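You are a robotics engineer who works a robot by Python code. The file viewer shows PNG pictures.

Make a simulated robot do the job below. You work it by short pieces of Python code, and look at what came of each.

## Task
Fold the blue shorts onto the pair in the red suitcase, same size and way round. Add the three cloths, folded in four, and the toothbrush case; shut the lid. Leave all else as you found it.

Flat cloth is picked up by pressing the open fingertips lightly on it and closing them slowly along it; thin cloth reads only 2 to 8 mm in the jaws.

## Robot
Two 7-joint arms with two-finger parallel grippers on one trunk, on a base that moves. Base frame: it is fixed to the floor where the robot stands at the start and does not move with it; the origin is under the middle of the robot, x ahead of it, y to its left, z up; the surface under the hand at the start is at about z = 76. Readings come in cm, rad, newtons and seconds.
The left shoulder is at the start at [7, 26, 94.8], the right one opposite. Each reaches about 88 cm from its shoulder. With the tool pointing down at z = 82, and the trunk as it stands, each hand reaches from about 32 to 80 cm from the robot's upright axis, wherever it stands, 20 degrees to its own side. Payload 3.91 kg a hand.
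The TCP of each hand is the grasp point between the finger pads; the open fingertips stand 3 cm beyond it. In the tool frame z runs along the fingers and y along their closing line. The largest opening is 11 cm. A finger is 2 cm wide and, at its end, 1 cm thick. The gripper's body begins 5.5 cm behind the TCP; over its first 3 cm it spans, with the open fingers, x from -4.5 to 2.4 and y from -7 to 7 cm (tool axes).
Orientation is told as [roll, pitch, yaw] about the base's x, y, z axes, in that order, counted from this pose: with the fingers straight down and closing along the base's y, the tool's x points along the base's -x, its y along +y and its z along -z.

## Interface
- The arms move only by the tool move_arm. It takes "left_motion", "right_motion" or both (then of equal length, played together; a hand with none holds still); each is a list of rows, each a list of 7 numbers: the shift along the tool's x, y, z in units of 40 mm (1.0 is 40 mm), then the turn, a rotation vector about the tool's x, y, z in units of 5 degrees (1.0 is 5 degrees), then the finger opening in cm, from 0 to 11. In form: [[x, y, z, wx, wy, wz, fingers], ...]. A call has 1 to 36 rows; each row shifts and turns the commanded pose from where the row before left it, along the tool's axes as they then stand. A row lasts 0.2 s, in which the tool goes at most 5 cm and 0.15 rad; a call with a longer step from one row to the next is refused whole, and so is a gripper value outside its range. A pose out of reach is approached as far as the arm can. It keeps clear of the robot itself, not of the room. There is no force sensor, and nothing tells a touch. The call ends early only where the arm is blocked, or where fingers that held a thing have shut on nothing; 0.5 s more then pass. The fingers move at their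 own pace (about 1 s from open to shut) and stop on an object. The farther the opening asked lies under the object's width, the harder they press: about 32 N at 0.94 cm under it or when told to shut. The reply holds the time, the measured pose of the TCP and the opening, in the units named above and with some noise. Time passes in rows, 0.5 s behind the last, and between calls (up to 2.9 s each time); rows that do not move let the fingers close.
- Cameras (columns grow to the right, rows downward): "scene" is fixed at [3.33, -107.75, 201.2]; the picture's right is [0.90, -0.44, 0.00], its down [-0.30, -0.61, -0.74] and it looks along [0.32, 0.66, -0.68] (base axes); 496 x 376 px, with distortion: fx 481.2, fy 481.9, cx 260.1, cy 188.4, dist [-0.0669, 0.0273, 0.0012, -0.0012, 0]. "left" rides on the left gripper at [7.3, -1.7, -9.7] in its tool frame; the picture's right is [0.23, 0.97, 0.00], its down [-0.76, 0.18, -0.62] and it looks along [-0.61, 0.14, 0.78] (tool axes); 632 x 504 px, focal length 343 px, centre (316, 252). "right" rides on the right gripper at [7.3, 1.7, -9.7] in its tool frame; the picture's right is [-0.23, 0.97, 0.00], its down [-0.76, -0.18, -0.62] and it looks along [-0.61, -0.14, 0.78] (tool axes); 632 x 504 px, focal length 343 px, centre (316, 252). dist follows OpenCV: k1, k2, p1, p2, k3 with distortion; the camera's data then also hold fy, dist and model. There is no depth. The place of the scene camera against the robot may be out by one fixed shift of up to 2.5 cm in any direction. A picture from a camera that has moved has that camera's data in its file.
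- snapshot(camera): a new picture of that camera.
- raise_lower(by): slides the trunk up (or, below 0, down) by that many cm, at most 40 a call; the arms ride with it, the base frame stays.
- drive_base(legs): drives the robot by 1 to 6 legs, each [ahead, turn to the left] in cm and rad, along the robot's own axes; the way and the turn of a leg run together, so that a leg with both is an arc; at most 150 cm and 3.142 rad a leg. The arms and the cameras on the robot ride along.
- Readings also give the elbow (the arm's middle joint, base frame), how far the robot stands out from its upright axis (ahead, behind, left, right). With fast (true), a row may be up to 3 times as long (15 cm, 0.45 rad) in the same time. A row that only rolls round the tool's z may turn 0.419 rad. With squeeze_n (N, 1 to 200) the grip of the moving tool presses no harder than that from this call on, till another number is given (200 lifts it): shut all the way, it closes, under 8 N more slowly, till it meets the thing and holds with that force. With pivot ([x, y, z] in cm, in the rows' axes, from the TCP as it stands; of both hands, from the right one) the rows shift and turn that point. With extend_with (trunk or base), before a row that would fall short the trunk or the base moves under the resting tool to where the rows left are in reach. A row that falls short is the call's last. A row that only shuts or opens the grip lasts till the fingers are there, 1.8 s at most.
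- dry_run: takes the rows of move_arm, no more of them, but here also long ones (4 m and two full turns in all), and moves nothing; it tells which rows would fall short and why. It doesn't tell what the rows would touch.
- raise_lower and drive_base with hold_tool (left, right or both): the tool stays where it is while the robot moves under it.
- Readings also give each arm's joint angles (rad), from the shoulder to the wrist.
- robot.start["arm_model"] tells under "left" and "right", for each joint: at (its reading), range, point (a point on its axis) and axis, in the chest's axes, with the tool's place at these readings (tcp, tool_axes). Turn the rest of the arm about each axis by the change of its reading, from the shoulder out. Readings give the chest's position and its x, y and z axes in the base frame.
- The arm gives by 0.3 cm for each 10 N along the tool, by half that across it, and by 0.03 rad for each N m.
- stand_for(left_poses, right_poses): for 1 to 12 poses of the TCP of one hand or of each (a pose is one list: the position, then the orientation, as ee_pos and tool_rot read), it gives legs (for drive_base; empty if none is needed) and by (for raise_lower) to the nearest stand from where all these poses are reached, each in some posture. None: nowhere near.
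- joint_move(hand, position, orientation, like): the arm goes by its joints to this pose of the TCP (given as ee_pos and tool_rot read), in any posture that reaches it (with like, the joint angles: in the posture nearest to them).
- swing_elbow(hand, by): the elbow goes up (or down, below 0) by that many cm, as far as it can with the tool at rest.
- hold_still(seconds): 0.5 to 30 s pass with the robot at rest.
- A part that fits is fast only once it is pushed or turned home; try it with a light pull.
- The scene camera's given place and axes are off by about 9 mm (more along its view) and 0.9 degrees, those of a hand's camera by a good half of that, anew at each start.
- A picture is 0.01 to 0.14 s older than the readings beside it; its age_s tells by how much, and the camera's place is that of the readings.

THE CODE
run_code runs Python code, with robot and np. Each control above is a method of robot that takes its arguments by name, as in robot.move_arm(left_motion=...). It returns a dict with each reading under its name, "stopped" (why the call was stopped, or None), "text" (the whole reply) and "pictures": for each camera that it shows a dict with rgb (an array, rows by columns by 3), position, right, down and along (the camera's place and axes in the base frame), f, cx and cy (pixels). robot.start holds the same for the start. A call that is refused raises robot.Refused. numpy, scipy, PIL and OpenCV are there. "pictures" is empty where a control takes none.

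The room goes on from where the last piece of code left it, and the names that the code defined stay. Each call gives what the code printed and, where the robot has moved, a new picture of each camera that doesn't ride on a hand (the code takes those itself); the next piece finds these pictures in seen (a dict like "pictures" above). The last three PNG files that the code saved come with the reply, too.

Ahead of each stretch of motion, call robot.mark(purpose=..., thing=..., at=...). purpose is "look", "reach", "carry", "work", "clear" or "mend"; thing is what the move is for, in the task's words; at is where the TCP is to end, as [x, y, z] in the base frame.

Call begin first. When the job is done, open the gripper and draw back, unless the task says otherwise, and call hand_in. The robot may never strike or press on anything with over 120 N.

Request:
begin()

```text
The code runs in /workdir/runs/start0.
t: 0.0
left_ee_pos: [37.23, 51.24, 95.32]
left_tool_rot: [0.0, -0.002, 0.0]
left_opening: 11.0
left_joint angles: [-0.058, 2.398, 0.113, 1.892, -1.264, 0.778, 2.094]
left_elbow: [11.7, 51.4, 122.6]
right_ee_pos: [45.14, 6.82, 97.03]
right_tool_rot: [0.0, 0.002, 0.002]
right_opening: 11.0
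right_joint angles: [2.658, -0.251, -2.267, 1.482, -0.504, 1.11, -2.721]
right_elbow: [25.5, -14.3, 125.8]
trunk travel left (down, up): [-45.8, 48.2]
robot x, y, heading: [0.02, -0.37, 0.002]
stands out: [50.0, 28.0, 59.0, 33.0]
chest position: [0.01, 0.02, 94.75]
chest axes: [[1.0, 0.0, -0.0001], [0.0, 1.0, -0.0003], [0.0001, 0.0003, 1.0]]
at 0 s; pictures: scene
```

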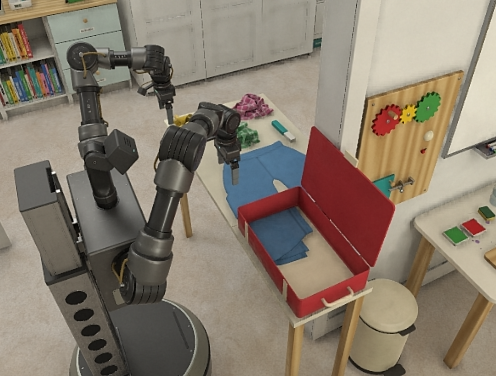

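```python
from PIL import Image
import cv2, json
print(robot.start.keys())
print(robot.start['text'])
print(robot.start['arm_model'])
P={}
for c in ['scene','left','right']:
    r=robot.snapshot(camera=c)
    p=r['pictures'][c]; P[c]=p
    print(c,{k:v for k,v in p.items() if k!='rgb'})
    im=Image.fromarray(p['rgb'])
    s=3 if c=='scene' else 2
    im.resize((im.width*s,im.height*s),Image.LANCZOS).save(f'{c}0.png')
```

```text
dict_keys(['stopped', 'text', 't', 'left_ee_pos', 'left_tool_rot', 'left_opening', 'left_joint angles', 'left_elbow', 'right_ee_pos', 'right_tool_rot', 'right_opening', 'right_joint angles', 'right_elbow', 'trunk travel left (down, up)', 'robot x, y, heading', 'stands out', 'chest position', 'chest axes', 'pictures', 'arm_model'])
t: 0.0
left_ee_pos: [37.23, 51.24, 95.32]
left_tool_rot: [0.0, -0.002, 0.0]
left_opening: 11.0
left_joint angles: [-0.058, 2.398, 0.113, 1.892, -1.264, 0.778, 2.094]
left_elbow: [11.7, 51.4, 122.6]
right_ee_pos: [45.14, 6.82, 97.03]
right_tool_rot: [0.0, 0.002, 0.002]
right_opening: 11.0
right_joint angles: [2.658, -0.251, -2.267, 1.482, -0.504, 1.11, -2.721]
right_elbow: [25.5, -14.3, 125.8]
trunk travel left (down, up): [-45.8, 48.2]
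robot x, y, heading: [0.02, -0.37, 0.002]
stands out: [50.0, 28.0, 59.0, 33.0]
chest position: [0.01, 0.02, 94.75]
chest axes: [[1.0, 0.0, -0.0001], [0.0, 1.0, -0.0003], [0.0001, 0.0003, 1.0]]
{'left': {'at': [-0.05812, 2.39861, 0.11345, 1.89141, -1.26309, 0.77859, 2.09492], 'range': [[-1.15192, 2.96706], [-0.40143, 2.56563], [-2.56563, 2.56563], [0.03491, 2.51327], [-1.46608, 1.46608], [-2.00713, 2.00713], [-3.00197, 3.00197]], 'point': [[6.99, 18.75, 0.01], [6.99, 25.99, 0.01], [7.47, 33.67, 8.36], [11.69, 51.32, 27.9], [34.42, 46.45, 25.12], [37.16, 51.17, 19.62], [37.17, 51.18, 14.12]], 'axis': [[0.0, -1.0, -0.0003], [0.9983, 0.0, -0.0579], [-0.0426, -0.6763, -0.7354], [0.0741, 0.7319, -0.6773], [-0.3544, -0.6155, -0.7039], [-0.8659, 0.5002, -0.0014], [-0.0024, -0.0013, 1.0]], 'slides': [False, False, False, False, False, False, False], 'tcp': [37.2, 51.19, 0.62], 'tool_axes': [[-1.0, -0.0003, -0.0024], [-0.0003, 1.0, 0.0013], [0.0024, 0.0013, -1.0]]}, 'right': {'at': [2.65779, -0.25133, -2.26788, 1.48178, -0.50405, 1.11038, -2.72114], 'range': [[-1.15192, 2.96706], [-0.40143, 2.56563], [-2.56563, 2.56563], [0.03491, 2.51327], [-1.46608, 1.46608], [-2.00713, 2.00713], [-3.00197, 3.00197]], 'point': [[6.99, -18.8, 0.0], [6.99, -26.04, 0.0], [12.1, -23.22, 9.74], [25.52, -14.33, 31.0], [38.79, 3.91, 24.75], [45.13, 6.76, 21.3], [45.12, 6.76, 15.8]], 'axis': [[0.0, -1.0, -0.0003], [0.8853, 0.0001, -0.465], [0.4504, 0.2486, 0.8575], [-0.7531, 0.6217, 0.2154], [0.406, 0.1815, 0.8957], [-0.4094, 0.9123, 0.0007], [-0.0007, 0.0004, -1.0]], 'slides': [False, False, False, False, False, False, False], 'tcp': [45.11, 6.77, 2.3], 'tool_axes': [[-1.0, -0.0014, 0.0007], [-0.0014, 1.0, 0.0004], [-0.0007, 0.0004, -1.0]]}}
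scene {'position': array([   3.33, -107.75,  201.2 ]), 'right': array([ 0.8993, -0.4373,  0.    ]), 'down': array([-0.2956, -0.608 , -0.7369]), 'along': array([ 0.3222,  0.6627, -0.676 ]), 'f': 481.2, 'cx': 260.1, 'cy': 188.4, 'fy': 481.9, 'dist': array([-0.0669,  0.0273,  0.0012, -0.0012,  0.    ]), 'model': 'radial', 'age_s': 0.091}
left {'position': array([ 29.89,  49.67, 104.92]), 'right': array([-2.282e-01,  9.736e-01,  4.000e-04]), 'down': array([0.7603, 0.1778, 0.6247]), 'along': array([ 0.6082,  0.1428, -0.7808]), 'f': 342.7, 'cx': 316.0, 'cy': 252.0, 'age_s': 0.11}
right {'position': array([ 37.92,   8.57, 106.71]), 'right': array([ 2.250e-01,  9.744e-01, -3.000e-04]), 'down': array([ 0.7627, -0.1759,  0.6223]), 'along': array([ 0.6063, -0.1402, -0.7828]), 'f': 342.7, 'cx': 316.0, 'cy': 252.0, 'age_s': 0.108}
at 0 s; pictures: scene0.png, left0.png, right0.png
```

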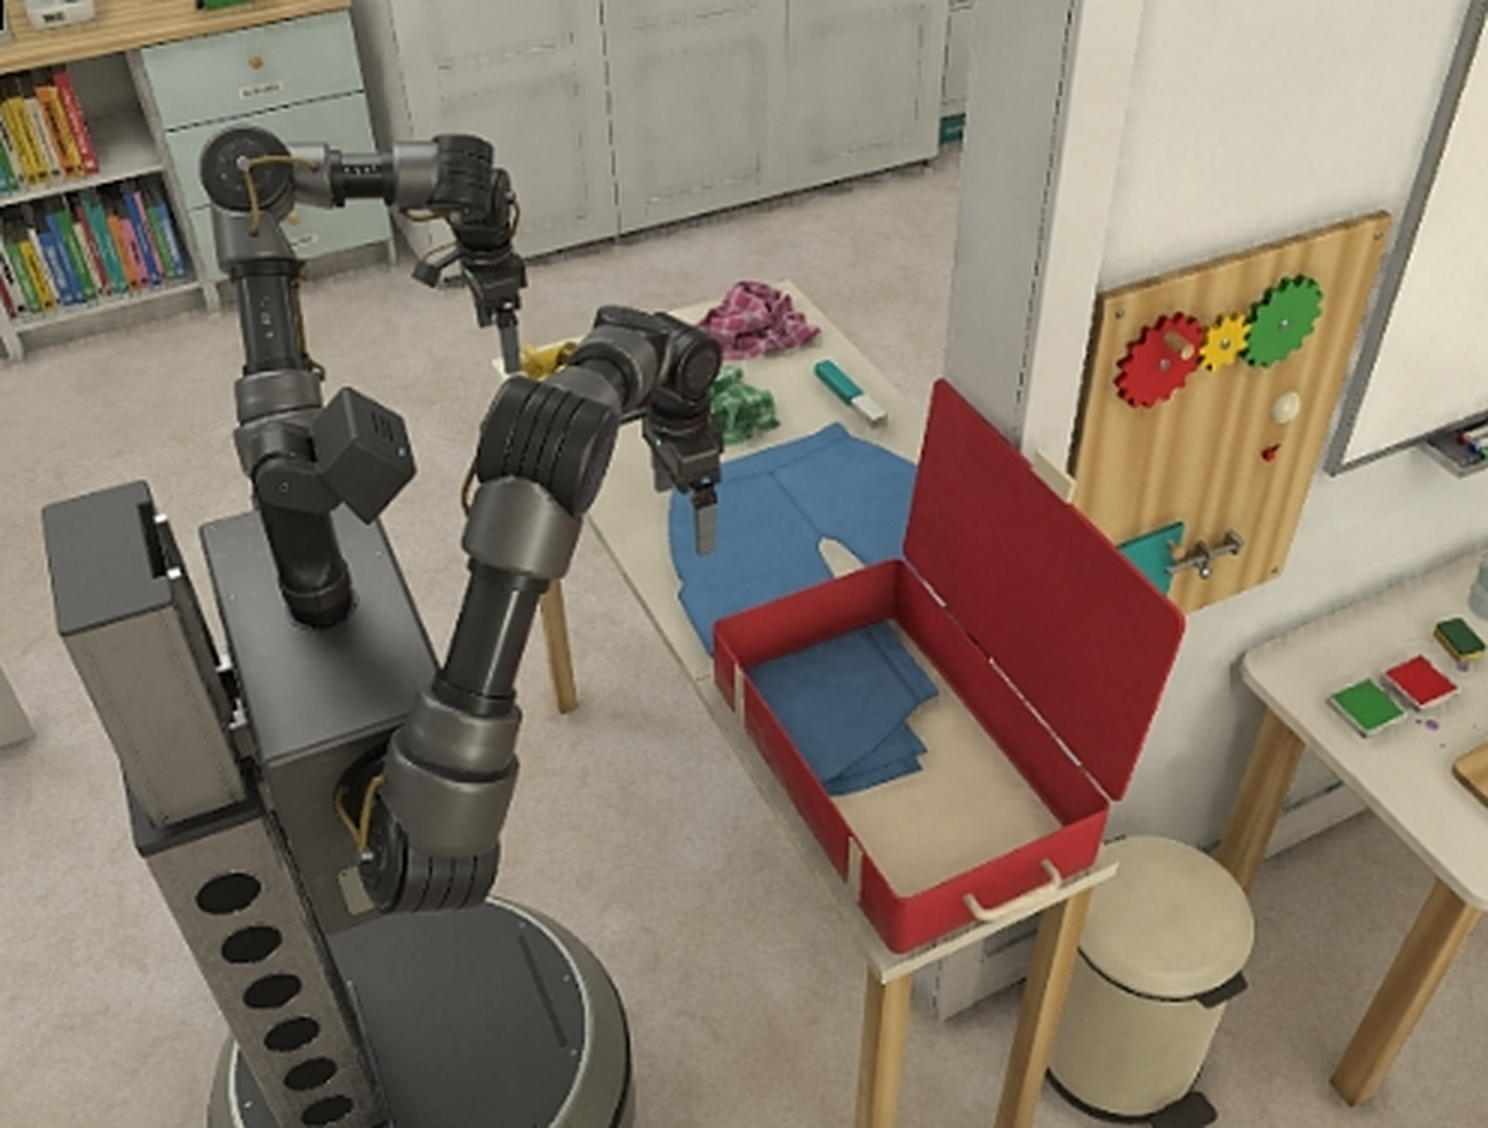

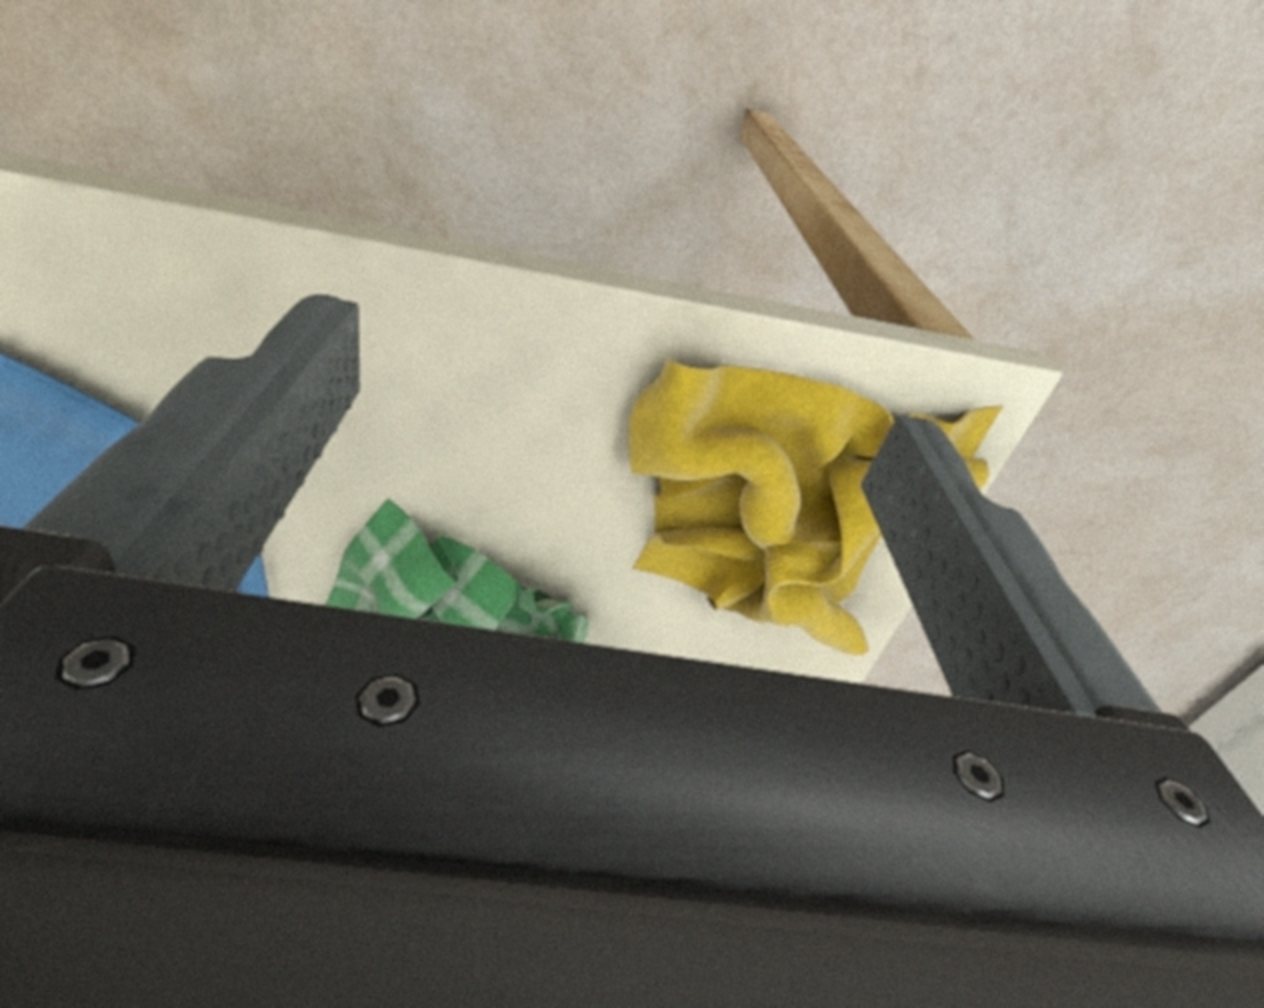

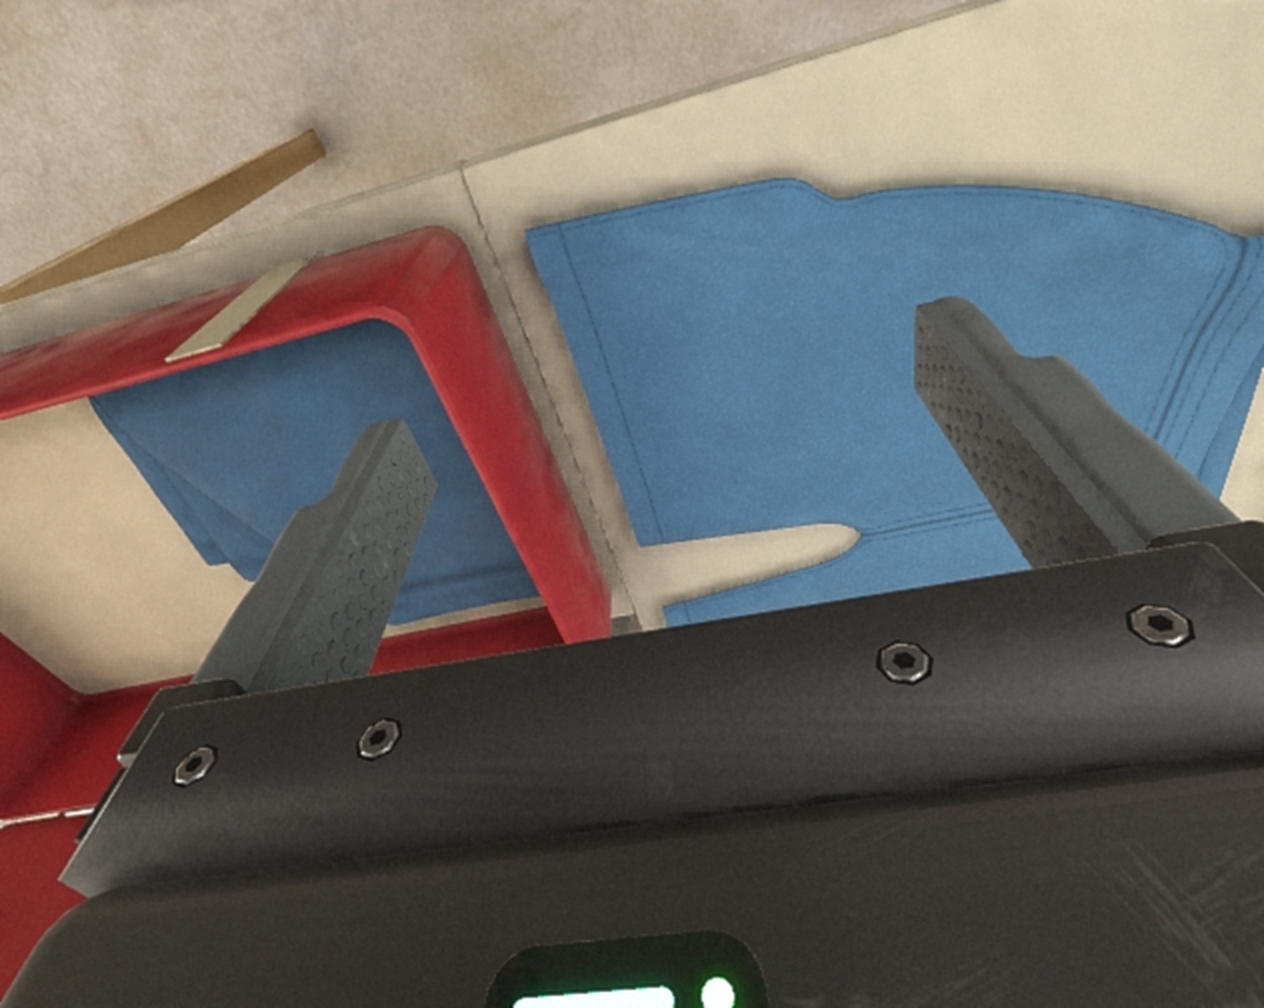

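```python
from PIL import ImageDraw, ImageFont
from scipy.spatial.transform import Rotation as Rot
def proj(p,X):
    X=np.asarray(X,float); d=X-p['position']
    x=d@p['right']; y=d@p['down']; z=d@p['along']
    z=np.where(z<1e-3,1e-3,z)
    x=x/z;y=y/z
    if 'dist' in p:
        k1,k2,p1,p2,k3=p['dist']; r2=x*x+y*y
        g=1+k1*r2+k2*r2**2+k3*r2**3
        x,y=x*g+2*p1*x*y+p2*(r2+2*x*x), y*g+p1*(r2+2*y*y)+2*p2*x*y
    return np.stack([p['f']*x+p['cx'],p.get('fy',p['f'])*y+p['cy']],-1)
def ray(p,uv):
    u,v=uv
    x=(u-p['cx'])/p['f']; y=(v-p['cy'])/p.get('fy',p['f'])
    if 'dist' in p:
        K=np.array([[p['f'],0,p['cx']],[0,p['fy'],p['cy']],[0,0,1]])
        x,y=cv2.undistortPoints(np.array([[[u,v]]],float),K,np.array(p['dist']))[0,0]
    d=x*p['right']+y*p['down']+p['along']
    return d/np.linalg.norm(d)
def onz(p,uv,z):
    d=ray(p,uv); return p['position']+d*(z-p['position'][2])/d[2]
def tri(obs):
    A=np.zeros((3,3));b=np.zeros(3)
    for p,uv in obs:
        d=ray(p,uv);M=np.eye(3)-np.outer(d,d);A+=M;b+=M@p['position']
    X=np.linalg.solve(A,b)
    return X,[np.round(proj(p,X)-uv,1) for p,uv in obs]
try: FONT=ImageFont.load_default(size=14)
except Exception: FONT=ImageFont.load_default()
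def ortho(p,z,xr,yr,s=10,grid=5,raw=False):
    # up = +x, left = +y
    W=int((yr[1]-yr[0])*s);H=int((xr[1]-xr[0])*s)
    yy=yr[1]-(np.arange(W)+.5)/s; xx=xr[1]-(np.arange(H)+.5)/s
    X=np.stack([np.repeat(xx[:,None],W,1),np.repeat(yy[None],H,0),np.full((H,W),z)],-1)
    uv=proj(p,X).astype(np.float32)
    im=cv2.remap(p['rgb'],uv[...,0],uv[...,1],cv2.INTER_CUBIC)
    if raw: return im
    im=Image.fromarray(im).convert('RGBA'); ov=Image.new('RGBA',im.size,(0,0,0,0)); d=ImageDraw.Draw(ov)
    for x in np.arange(np.ceil(xr[0]/grid)*grid,xr[1]+.01,grid):
        v=(xr[1]-x)*s; d.line([0,v,W,v],fill=(0,0,0,60)); d.text((2,v-15),f'{x:g}',fill=(255,0,0,255),font=FONT)
    for y in np.arange(np.ceil(yr[0]/grid)*grid,yr[1]+.01,grid):
        u=(yr[1]-y)*s; d.line([u,0,u,H],fill=(0,0,0,60)); d.text((u+2,2),f'{y:g}',fill=(255,0,0,255),font=FONT)
    return Image.alpha_composite(im,ov).convert('RGB')
ortho(P['scene'],76,(20,95),(-60,85),s=10).save('a.png')
ortho(P['right'],76,(20,80),(-45,45),s=14).save('b.png')
ortho(P['left'],76,(20,80),(10,90),s=14).save('c.png')
```

```text
at 0 s; pictures: a.png, b.png, c.png
```

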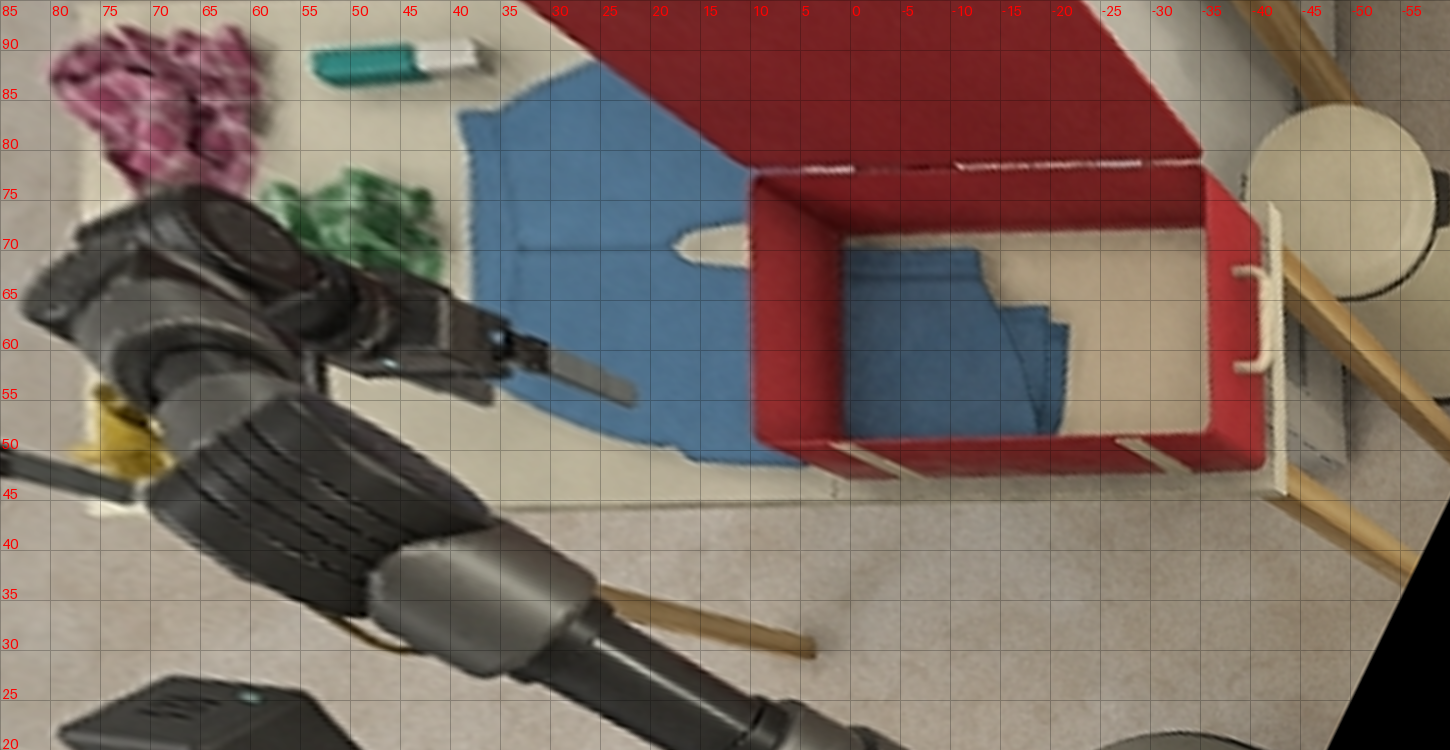

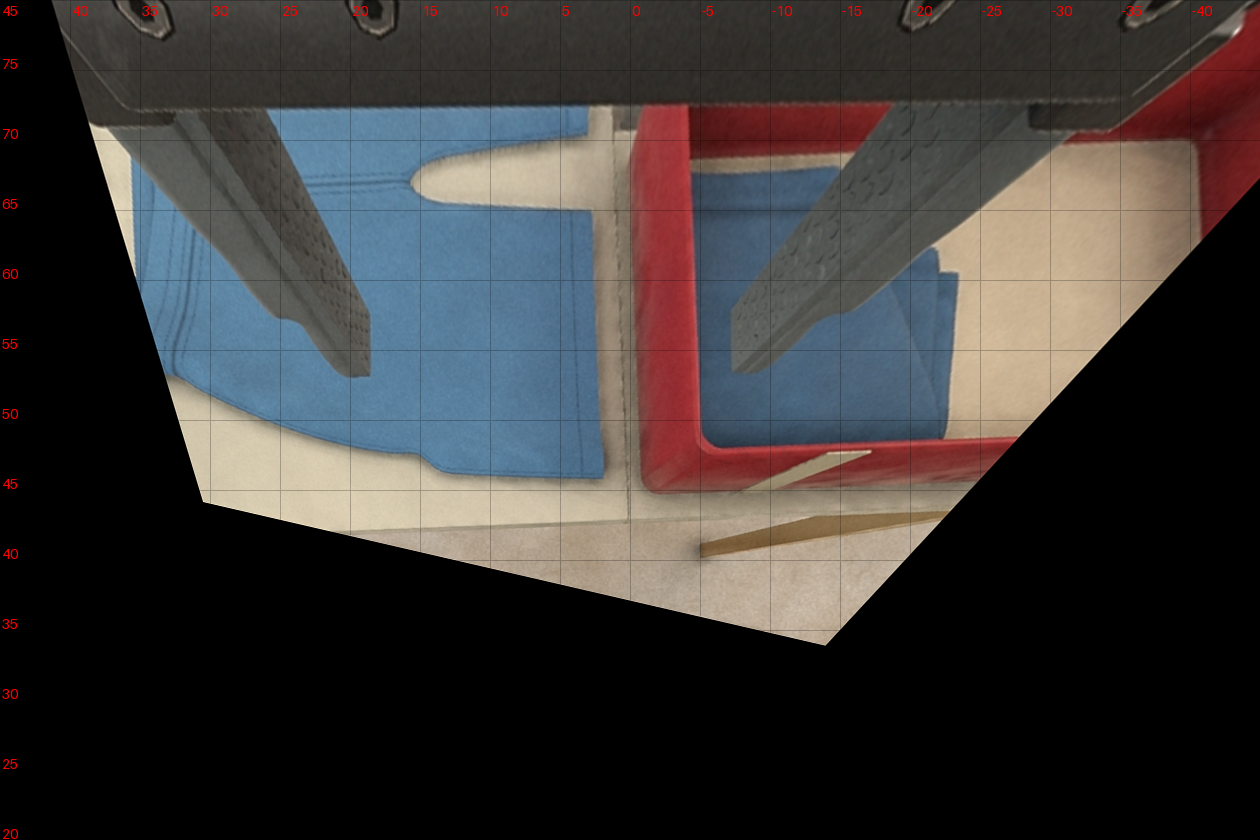

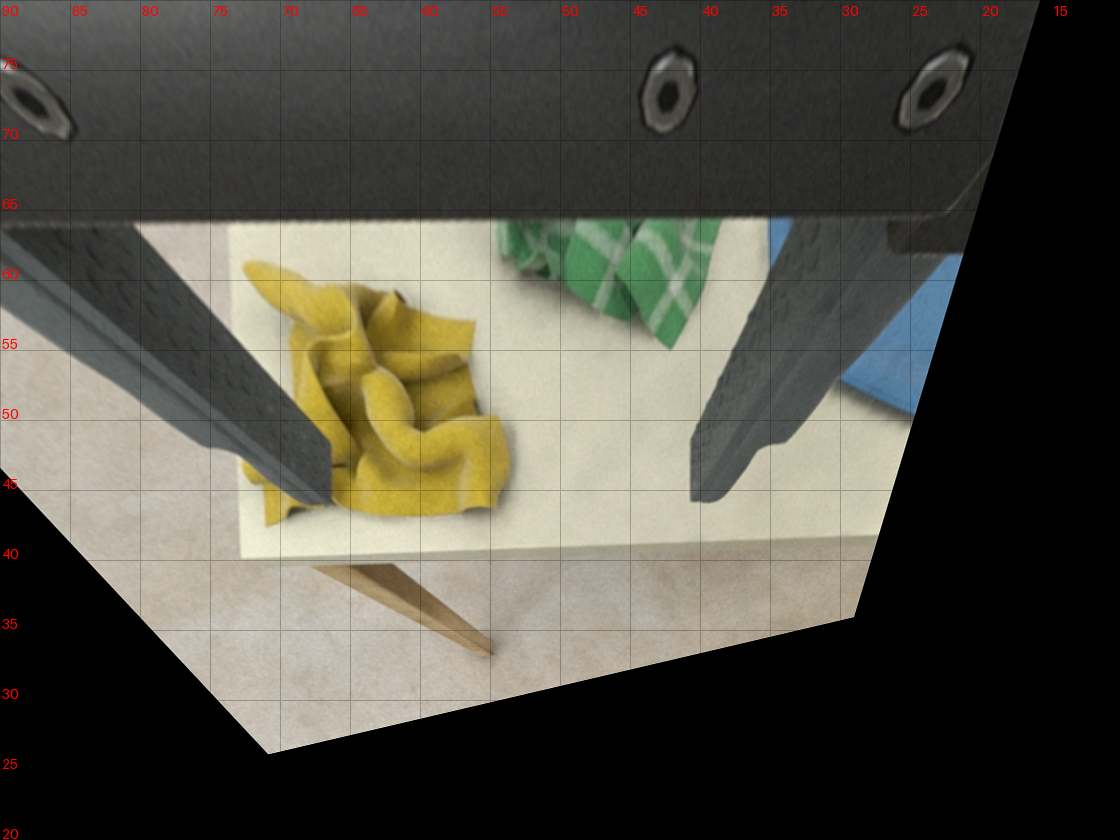

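```python
import time
def snap(c,n=1):
    acc=None
    for i in range(n):
        p=robot.snapshot(camera=c)['pictures'][c]
        if acc is None: acc=p['rgb'].astype(float); ps=[p]
        else: acc+=p['rgb']; ps.append(p)
    q=dict(p); q['rgb']=np.clip(acc/n+.5,0,255).astype(np.uint8)
    for k in ['position','right','down','along']:
        q[k]=np.mean([a[k] for a in ps],0)
    return q
def crop(p,box,s=4,gain=1.0,ticks=10):
    im=Image.fromarray(np.clip(p['rgb']*float(gain),0,255).astype(np.uint8)).crop(box)
    im=im.resize((im.width*s,im.height*s),Image.BICUBIC); d=ImageDraw.Draw(im)
    if ticks:
        for u in range(-(-box[0]//ticks)*ticks,box[2],ticks):
            x=(u-box[0]+.5)*s; d.line([x,0,x,8],fill=(255,255,0)); 
            if u%(2*ticks)==0: d.text((x+2,8),str(u),fill=(255,0,0),font=FONT)
        for v in range(-(-box[1]//ticks)*ticks,box[3],ticks):
            y=(v-box[1]+.5)*s; d.line([0,y,8,y],fill=(255,255,0)); 
            if v%(2*ticks)==0: d.text((10,y-7),str(v),fill=(255,0,0),font=FONT)
    return im
t0=time.time()
S0=snap('scene',8); R0=snap('right',4); L0=snap('left',4)
print(time.time()-t0)
crop(S0,(225,170,385,330),8,1.25).save('a.png')
crop(S0,(160,80,330,240),8,1.1).save('b.png')
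crop(R0,(0,100,340,360),4,1.4).save('c.png')
```

```text
4.180438041687012
at 0 s; pictures: a.png, b.png, c.png
```

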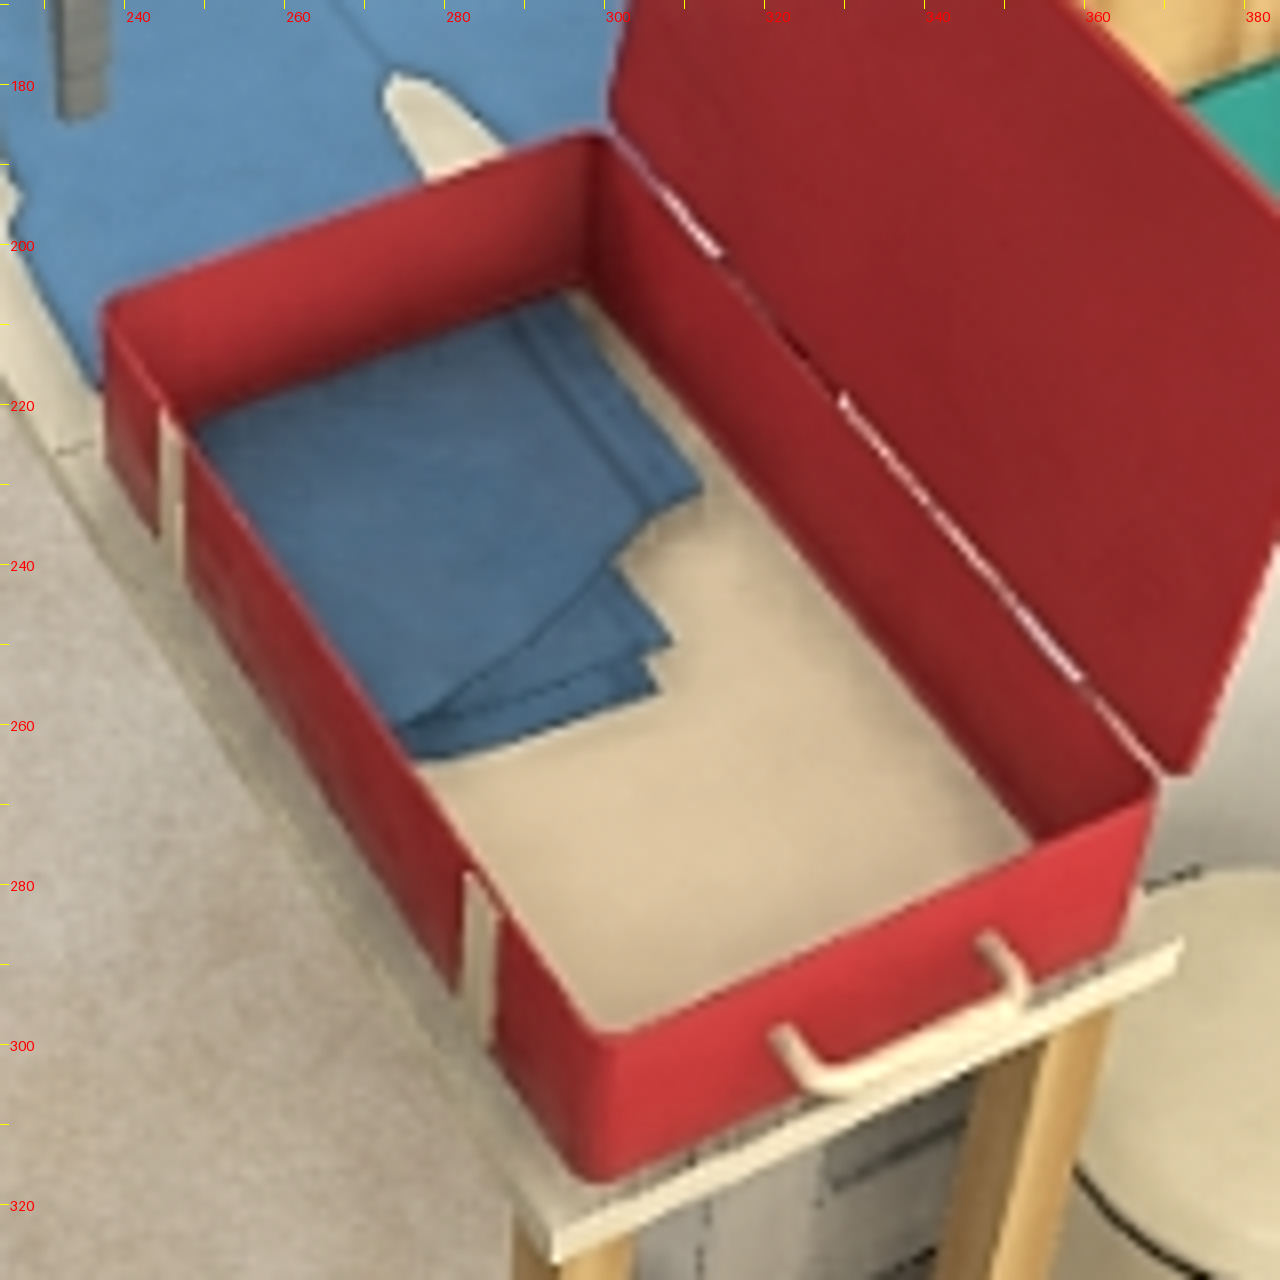

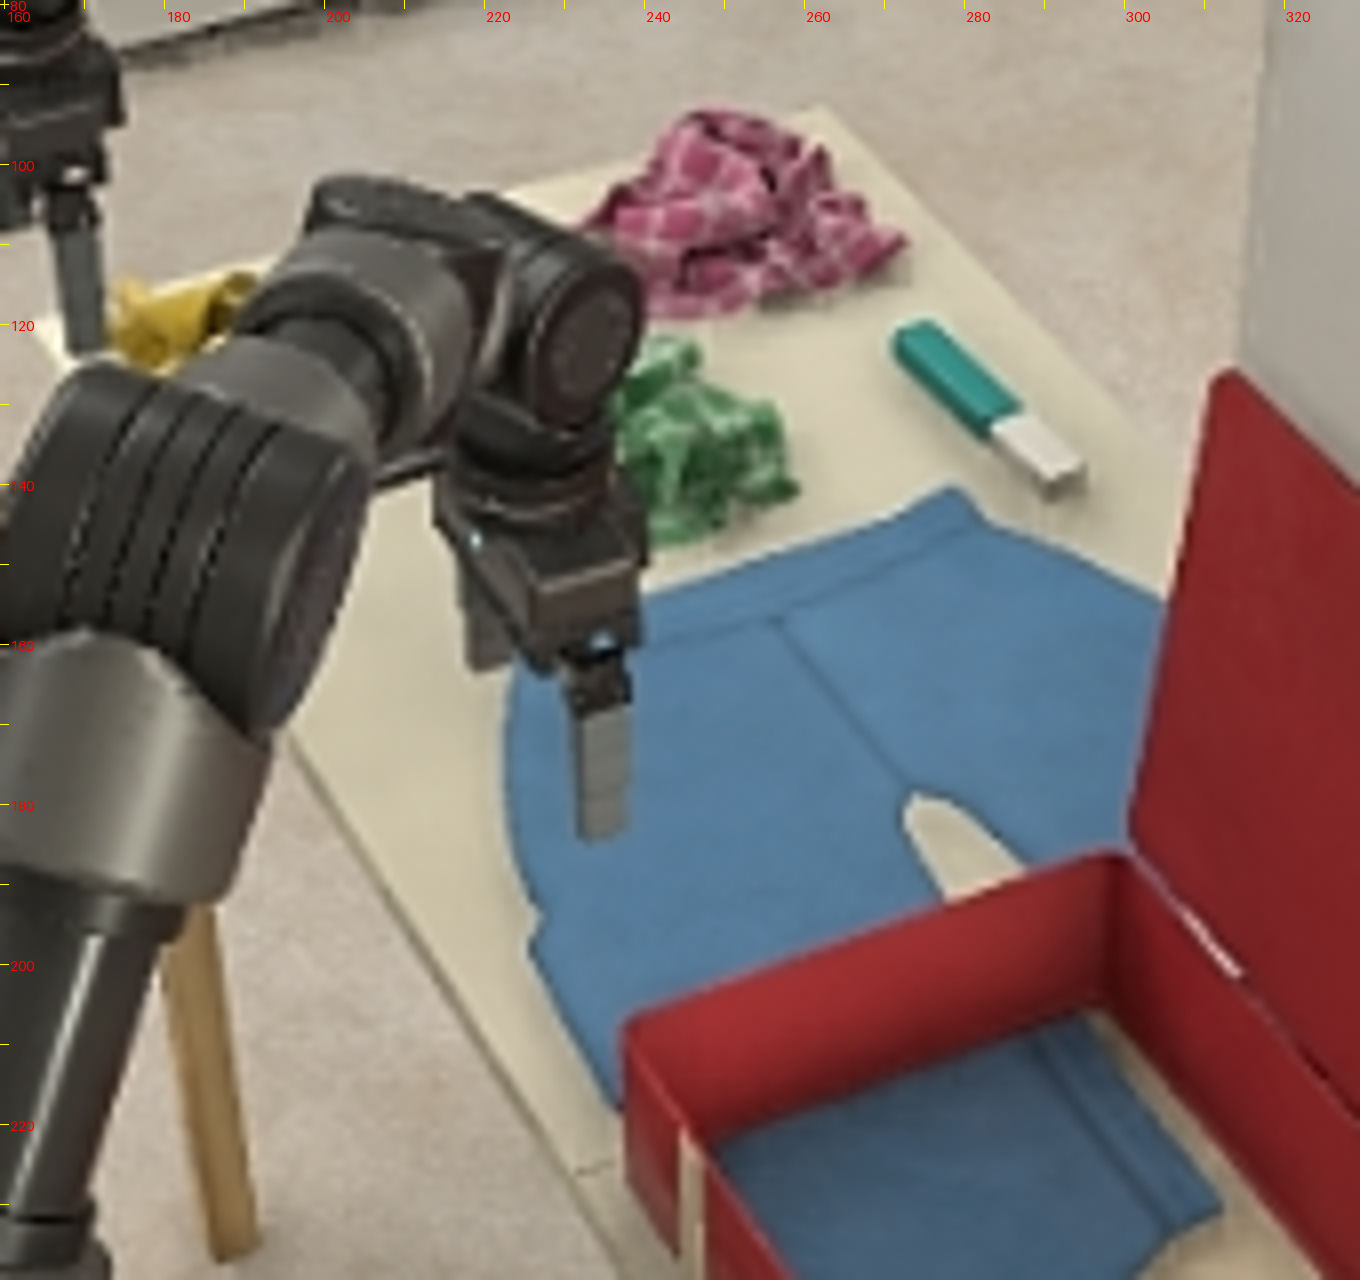

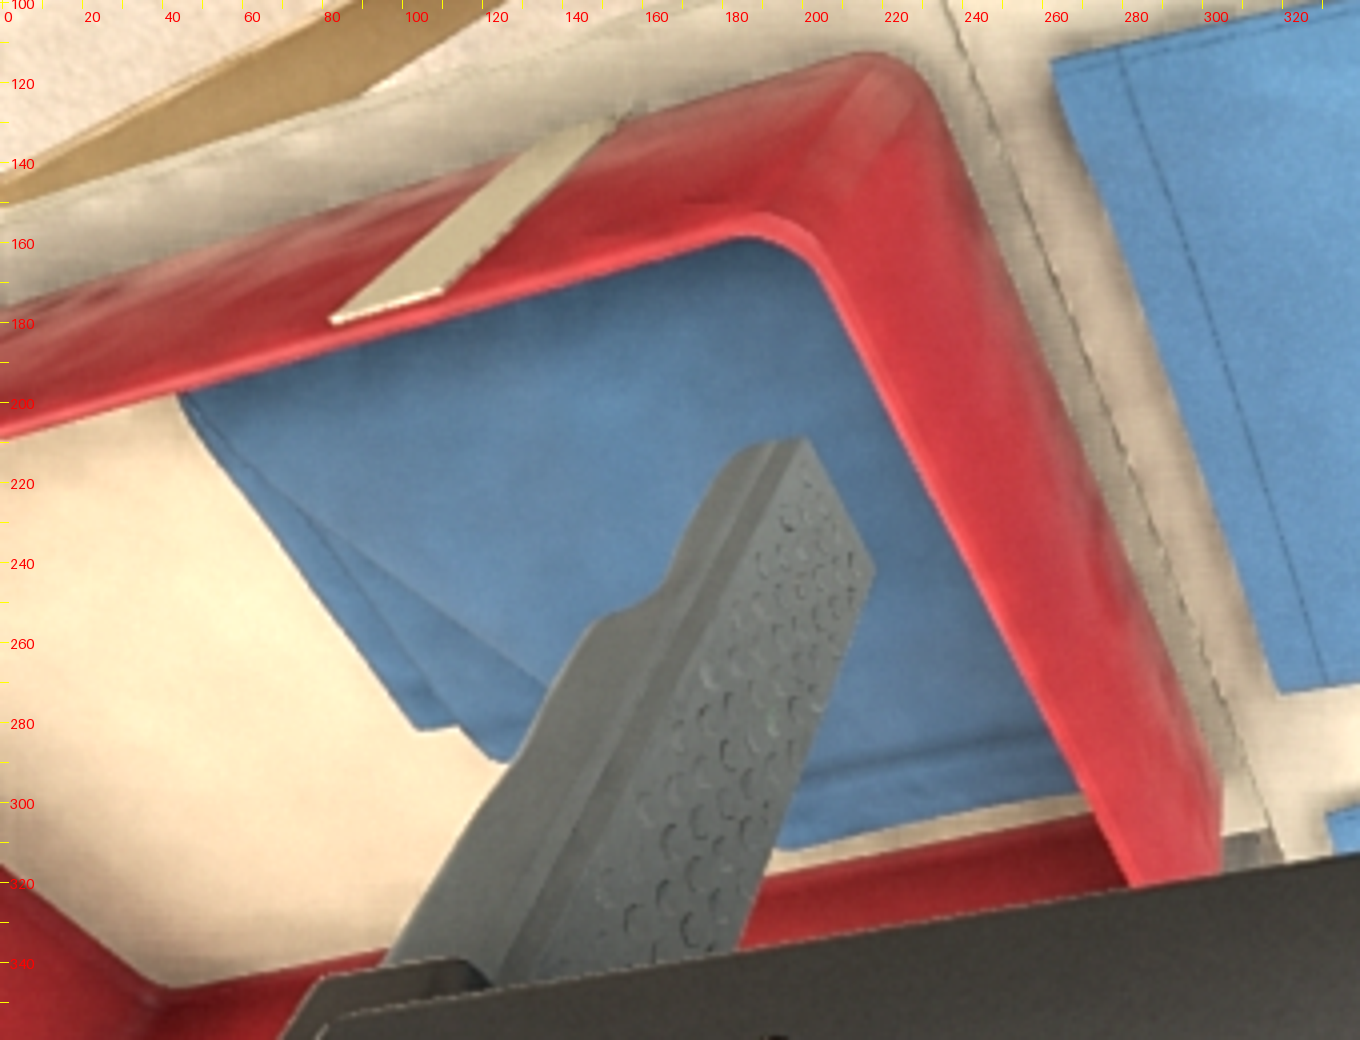

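```python
np.set_printoptions(precision=2,suppress=True,linewidth=160)
crop(R0,(200,40,632,340),3,1.1,ticks=20).save('a.png')
crop(S0,(290,110,420,350),5,1.1).save('b.png')
pairs=[(R0,(430,268),(272.8,179),76.3),(R0,(418,99),(227,194),76.3),(L0,(530,186),(164.3,119),76),(R0,(103,282),(306.5,256),77),(R0,(194,312),(312.3,230.5),77.8),(R0,(231.5,83),(231.5,226),76),(R0,(160,74),(189,237),0)]
for p,a,b,z in pairs:
    print(onz(p,a,z),onz(S0,b,z),onz(S0,b,z)-onz(p,a,z),tri([(p,a),(S0,b)]))
for n,uv,z in [('wall foot',(313,339),0),('legR',(292,376),0)]:
    print(n,onz(S0,uv,z))
print('left leg foot',onz(L0,(377,62),0))
for z in (84,85,86,87,88):
    print(z,onz(R0,(196,154),z),[onz(S0,uv,z) for uv in [(237.5,207),(299,186),(369.5,268),(299,299)]])
print([onz(S0,uv,76) for uv in [(238,227),(298,317),(364,288),(294,324),(372,286.5),(262,92.5)]])
```

```text
[66.83 15.66 76.3 ] [69.72 17.41 76.3 ] [ 2.89  1.75 -0.  ] (array([68.59, 16.32, 76.12]), [array([5.6, 8.7]), array([-1.3,  2.8])])
[47.46 15.12 76.3 ] [50.2  17.36 76.3 ] [2.74 2.24 0.  ] (array([47.94, 14.55, 78.85]), [array([ 0.5, 16.8]), array([-3. ,  1.5])])
[40.14 72.67 76.  ] [44.07 76.51 76.  ] [3.93 3.83 0.  ] (array([41.05, 70.81, 79.13]), [array([-7.7, 21.7]), array([-3.6,  2.4])])
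[ 59.68 -22.49  77.  ] [ 61.89 -22.51  77.  ] [ 2.22 -0.02  0.  ] (array([ 60.88, -22.92,  76.95]), [array([3.1, 7.3]), array([-2.1,  2. ])])
[ 66.23 -13.65  77.8 ] [ 69.   -14.09  77.8 ] [ 2.77 -0.43 -0.  ] (array([ 68.19, -14.33,  77.21]), [array([3.1, 7.2]), array([-1.8,  2.4])])
[42.84  0.29 76.  ] [45.26  1.7  76.  ] [2.42 1.41 0.  ] (array([43.69,  0.45, 77.4 ]), [array([ 2.5, 14.8]), array([-2.9,  1.1])])
[ 48.31 -38.94   0.  ] [46.04 70.82  0.  ] [ -2.27 109.76   0.  ] (array([34.55, -1.65, 81.88]), [array([ -38.9, -117.4]), array([16.4, -6.2])])
wall foot [ 76.23 -13.98   0.  ]
legR [ 58.86 -25.51   0.  ]
left leg foot [43.49 69.92  0.  ]
84 [45.23 -1.62 84.  ] [array([48.01,  2.02, 84.  ]), array([72.44,  2.13, 84.  ]), array([ 73.62, -39.95,  84.  ]), array([ 48.67, -40.23,  84.  ])]
85 [44.91 -1.17 85.  ] [array([47.63,  1.08, 85.  ]), array([71.85,  1.2 , 85.  ]), array([ 73.02, -40.53,  85.  ]), array([ 48.28, -40.81,  85.  ])]
86 [44.59 -0.72 86.  ] [array([47.25,  0.15, 86.  ]), array([71.26,  0.26, 86.  ]), array([ 72.42, -41.11,  86.  ]), array([ 47.9 , -41.38,  86.  ])]
87 [44.27 -0.27 87.  ] [array([46.87, -0.79, 87.  ]), array([70.67, -0.68, 87.  ]), array([ 71.82, -41.69,  87.  ]), array([ 47.51, -41.96,  87.  ])]
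88 [43.95  0.17 88.  ] [array([46.49, -1.73, 88.  ]), array([70.08, -1.62, 88.  ]), array([ 71.22, -42.27,  88.  ]), array([ 47.12, -42.53,  88.  ])]
[array([47.14,  0.25, 76.  ]), array([ 48.37, -41.08,  76.  ]), array([ 72.22, -41.11,  76.  ]), array([ 46.14, -42.65,  76.  ]), array([ 74.83, -41.76,  76.  ]), array([94.43, 77.46, 76.  ])]
at 0 s; pictures: a.png, b.png
```

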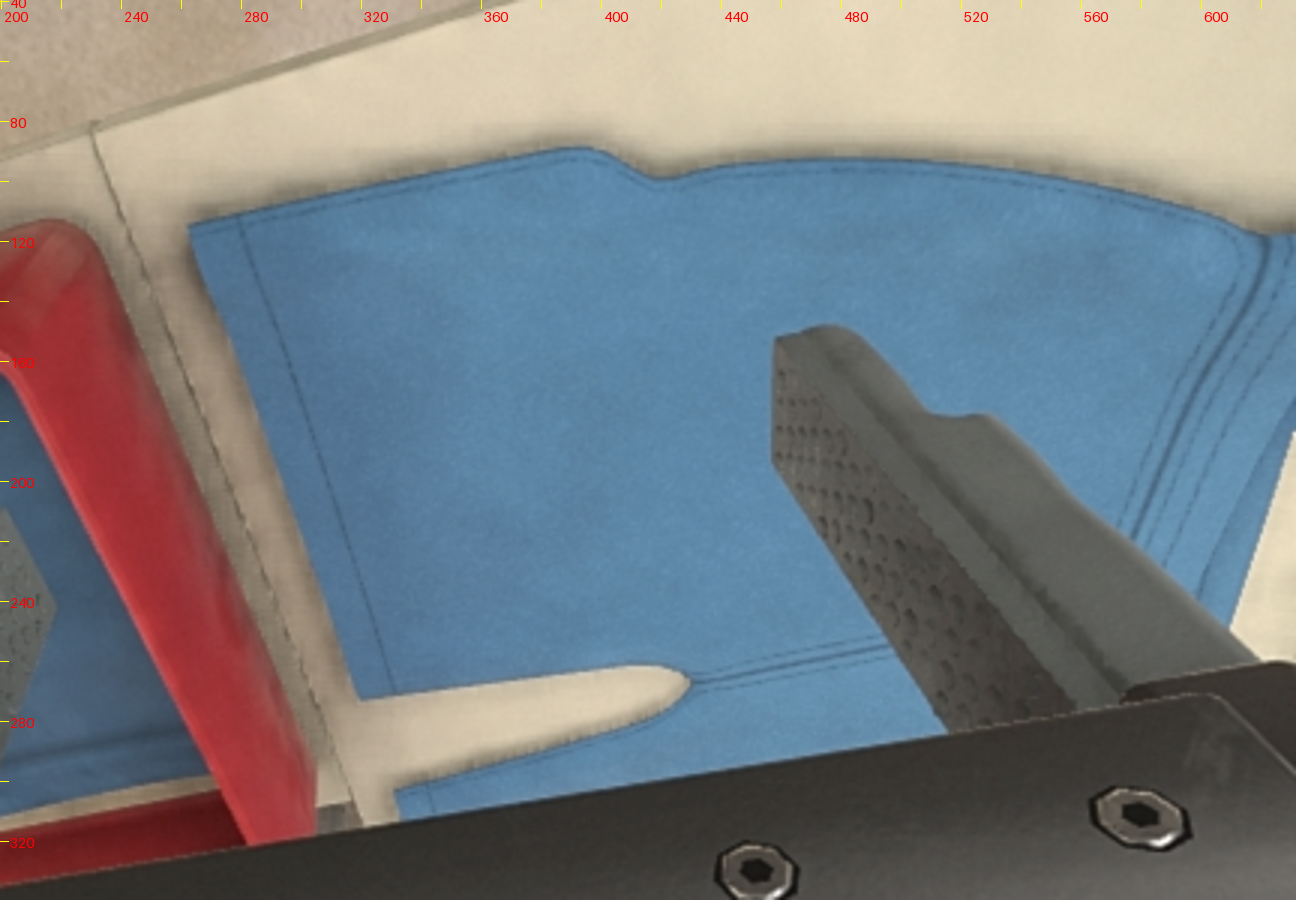

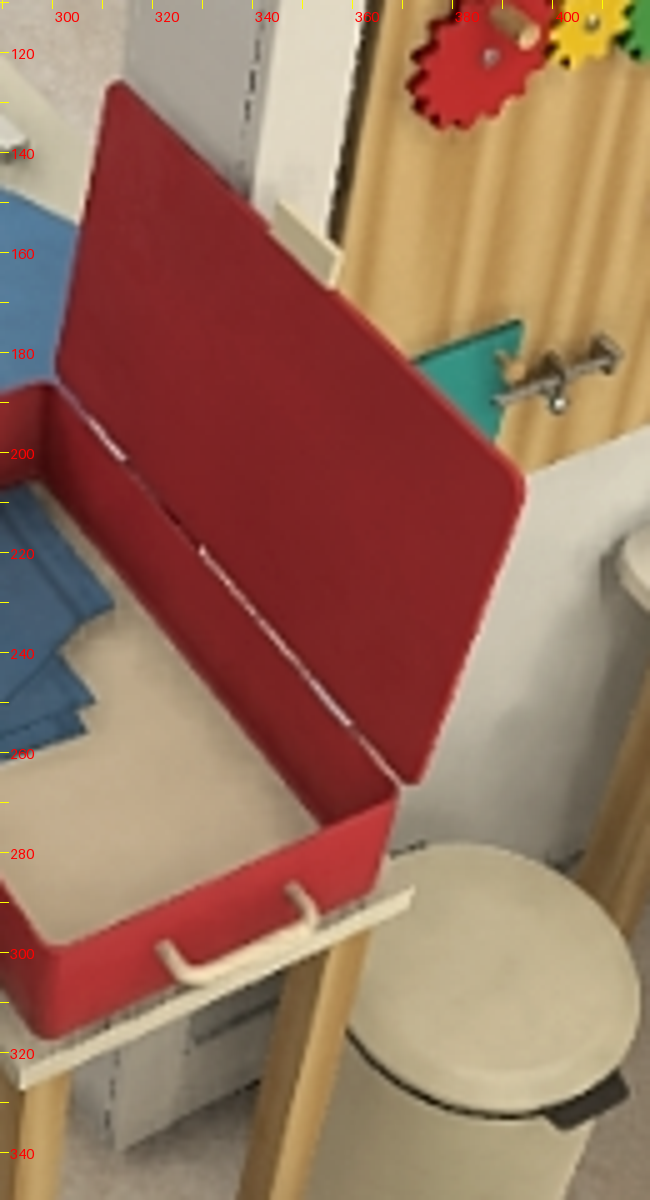

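```python
from scipy.optimize import least_squares
corr=[(onz(p,a,z),b) for p,a,b,z in pairs[:6]]+[(onz(L0,(377,62),0),(189,237))]
# right hand's near fingertip (outer face centre) and left hand's
corr+= [(np.array([45.14,6.82-6.3,94.05]),(234.6,184.0)),(np.array([45.14,6.82+5.8,94.05]),(221,163))]
def adj(p,v):
    q=dict(p); Rm=Rot.from_rotvec(v[3:]).as_matrix()
    q['position']=p['position']+v[:3]
    for k in ['right','down','along']: q[k]=Rm@p[k]
    return q
def res(v):
    q=adj(S0,v); return np.concatenate([proj(q,X)-uv for X,uv in corr]+[v[:3]/2.0,v[3:]/0.016])
o=least_squares(res,np.zeros(6)); SV=o.x; print(SV*[1,1,1,57,57,57],o.fun)
Sc=adj(S0,SV)
for z in (85,86,87):
    print(z,[onz(Sc,uv,z) for uv in [(237.5,207),(299,186),(369.5,268),(299,299)]])
print([onz(Sc,uv,76) for uv in [(238,227),(298,317),(364,288),(294,324),(372,286.5),(262,92.5)]])
print('wall',onz(Sc,(313,339),0))
def onx(p,uv,x):
    d=ray(p,uv); return p['position']+d*(x-p['position'][0])/d[0]
def ony(p,uv,y):
    d=ray(p,uv); return p['position']+d*(y-p['position'][1])/d[1]
print([onx(Sc,uv,74) for uv in [(314.5,120),(318,82),(336,150),(340,112)]])
print('lid',ony(Sc,(311,125),0),ony(Sc,(396,206),-41),ony(Sc,(300.5,184),0),ony(Sc,(373,267),-41))
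AM=robot.start['arm_model']
def fk(side,q,links=False):
    m=AM[side]; Rm=np.eye(3); t=np.zeros(3); pts=[]; axs=[]
    for i in range(7):
        p=np.array(m['point'][i]); a=np.array(m['axis'][i]); a=a/np.linalg.norm(a)
        pts.append(Rm@p+t); axs.append(Rm@a)
        Ri=Rot.from_rotvec(a*(q[i]-m['at'][i])).as_matrix()
        t=t+Rm@(p-Ri@p); Rm=Rm@Ri
    pos=Rm@np.array(m['tcp'])+t; T=Rm@np.array(m['tool_axes']).T
    return (pos,T,np.array(pts),np.array(axs)) if links else (pos,T)
R_DOWN=np.diag([-1.,1,-1])
def RPY(r,p,y): return Rot.from_euler('xyz',[r,p,y]).as_matrix()@R_DOWN
def toRPY(T): return Rot.from_matrix(T@R_DOWN.T).as_euler('xyz')
def ik(side,pos,T,stand,q0,iters=80):
    x,y,h,cz=stand; Rz=Rot.from_euler('z',h).as_matrix()
    pc=Rz.T@(np.array(pos,float)-[x,y,cz]); Tc=Rz.T@T
    rg=np.array(AM[side]['range']); lo=rg[:,0]+.03; hi=rg[:,1]-.03; q=np.clip(np.array(q0,float),lo,hi); mid=rg.mean(1); half=(hi-lo)/2
    for it in range(iters):
        p,Tt,pts,axs=fk(side,q,True)
        e=np.r_[pc-p,20*Rot.from_matrix(Tc@Tt.T).as_rotvec()]
        if np.linalg.norm(e)<0.02 and it>3: break
        J=np.vstack([np.cross(axs,p-pts).T,20*axs.T])
        u=(q-mid)/half
        w=np.ones(7)
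        for k in range(2):
            Jw=J*w; Ji=Jw.T@np.linalg.inv(Jw@Jw.T+1.0*np.eye(6))
            dq=w*(Ji@e); dq0=-0.15*u**5*w; dq+=dq0-w*(Ji@(J@dq0)) if it<iters-15 else 0
            w=np.where(((q<=lo+1e-6)&(dq<0))|((q>=hi-1e-6)&(dq>0)),0,w)
        dq*=min(1,0.3/(np.abs(dq).max()+1e-9)); q=np.clip(q+dq,lo,hi)
    p,Tt,pts,axs=fk(side,q,True)
    err=np.linalg.norm(np.r_[pc-p,20*Rot.from_matrix(Tc@Tt.T).as_rotvec()])
    return q,err,(Rz@pts.T).T+[x,y,cz]
for s in ['left','right']:
    print(s,fk(s,np.zeros(7),True))
```

```text
[ 0.67  1.43 -4.15 -0.02 -0.24  1.1 ] [ 1.36  0.46  0.3   0.91 -0.77  0.2  -0.19 -0.57 -1.43 -1.47 -0.49  0.32 -0.01 -0.74  0.71  0.92  0.46  0.01  0.33  0.72 -2.08 -0.02 -0.27  1.21]
85 [array([45.21, -0.45, 85.  ]), array([68.64,  0.21, 85.  ]), array([ 70.57, -40.08,  85.  ]), array([ 46.63, -40.87,  85.  ])]
86 [array([44.84, -1.4 , 86.  ]), array([68.07, -0.74, 86.  ]), array([ 69.97, -40.67,  86.  ]), array([ 46.25, -41.45,  86.  ])]
87 [array([44.48, -2.34, 87.  ]), array([67.49, -1.69, 87.  ]), array([ 69.38, -41.26,  87.  ]), array([ 45.87, -42.03,  87.  ])]
[array([44.9 , -0.99, 76.  ]), array([ 46.86, -40.97,  76.  ]), array([ 70.  , -40.49,  76.  ]), array([ 44.74, -42.53,  76.  ]), array([ 72.56, -41.07,  76.  ]), array([89.34, 74.87, 76.  ])]
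wall [ 74.54 -13.03   0.  ]
[array([ 74.  ,   2.65, 109.48]), array([ 74.  ,   2.68, 123.26]), array([ 74.  , -10.98, 106.99]), array([ 74.  , -10.42, 120.39])]
lid [ 71.17   0.   110.04] [ 73.41 -41.   110.17] [69.06  0.   85.95] [ 70.91 -41.    86.34]
left (array([  6.99,  26.01, -87.78]), array([[-1.,  0.,  0.],
       [ 0.,  1.,  0.],
       [-0.,  0., -1.]]), array([[  6.99,  18.75,   0.01],
       [  6.99,  25.99,   0.01],
       [  6.99,  25.99, -11.34],
       [ 10.09,  26.  , -37.83],
       [  7.  ,  26.01, -61.04],
       [  6.99,  26.02, -68.78],
       [  6.99,  26.01, -74.28]]), array([[ 0., -1., -0.],
       [ 1., -0.,  0.],
       [-0., -0.,  1.],
       [-0., -1., -0.],
       [ 1., -0.,  0.],
       [-0., -1., -0.],
       [-0., -0.,  1.]]))
right (array([  7.02, -25.99, -87.8 ]), array([[-1.,  0.,  0.],
       [ 0.,  1.,  0.],
       [-0.,  0., -1.]]), array([[  6.99, -18.8 ,   0.  ],
       [  6.99, -26.04,  -0.  ],
       [  7.  , -26.04, -11.36],
       [ 10.11, -26.02, -37.84],
       [  7.01, -26.01, -61.04],
       [  7.01, -26.01, -68.8 ],
       [  7.01, -26.01, -74.3 ]]), array([[ 0., -1., -0.],
       [-1., -0., -0.],
       [ 0.,  0., -1.],
       [-0., -1., -0.],
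       [-1.,  0., -0.],
       [-0., -1., -0.],
       [ 0.,  0., -1.]]))
at 0 s; pictures: none, as the robot has not moved
```

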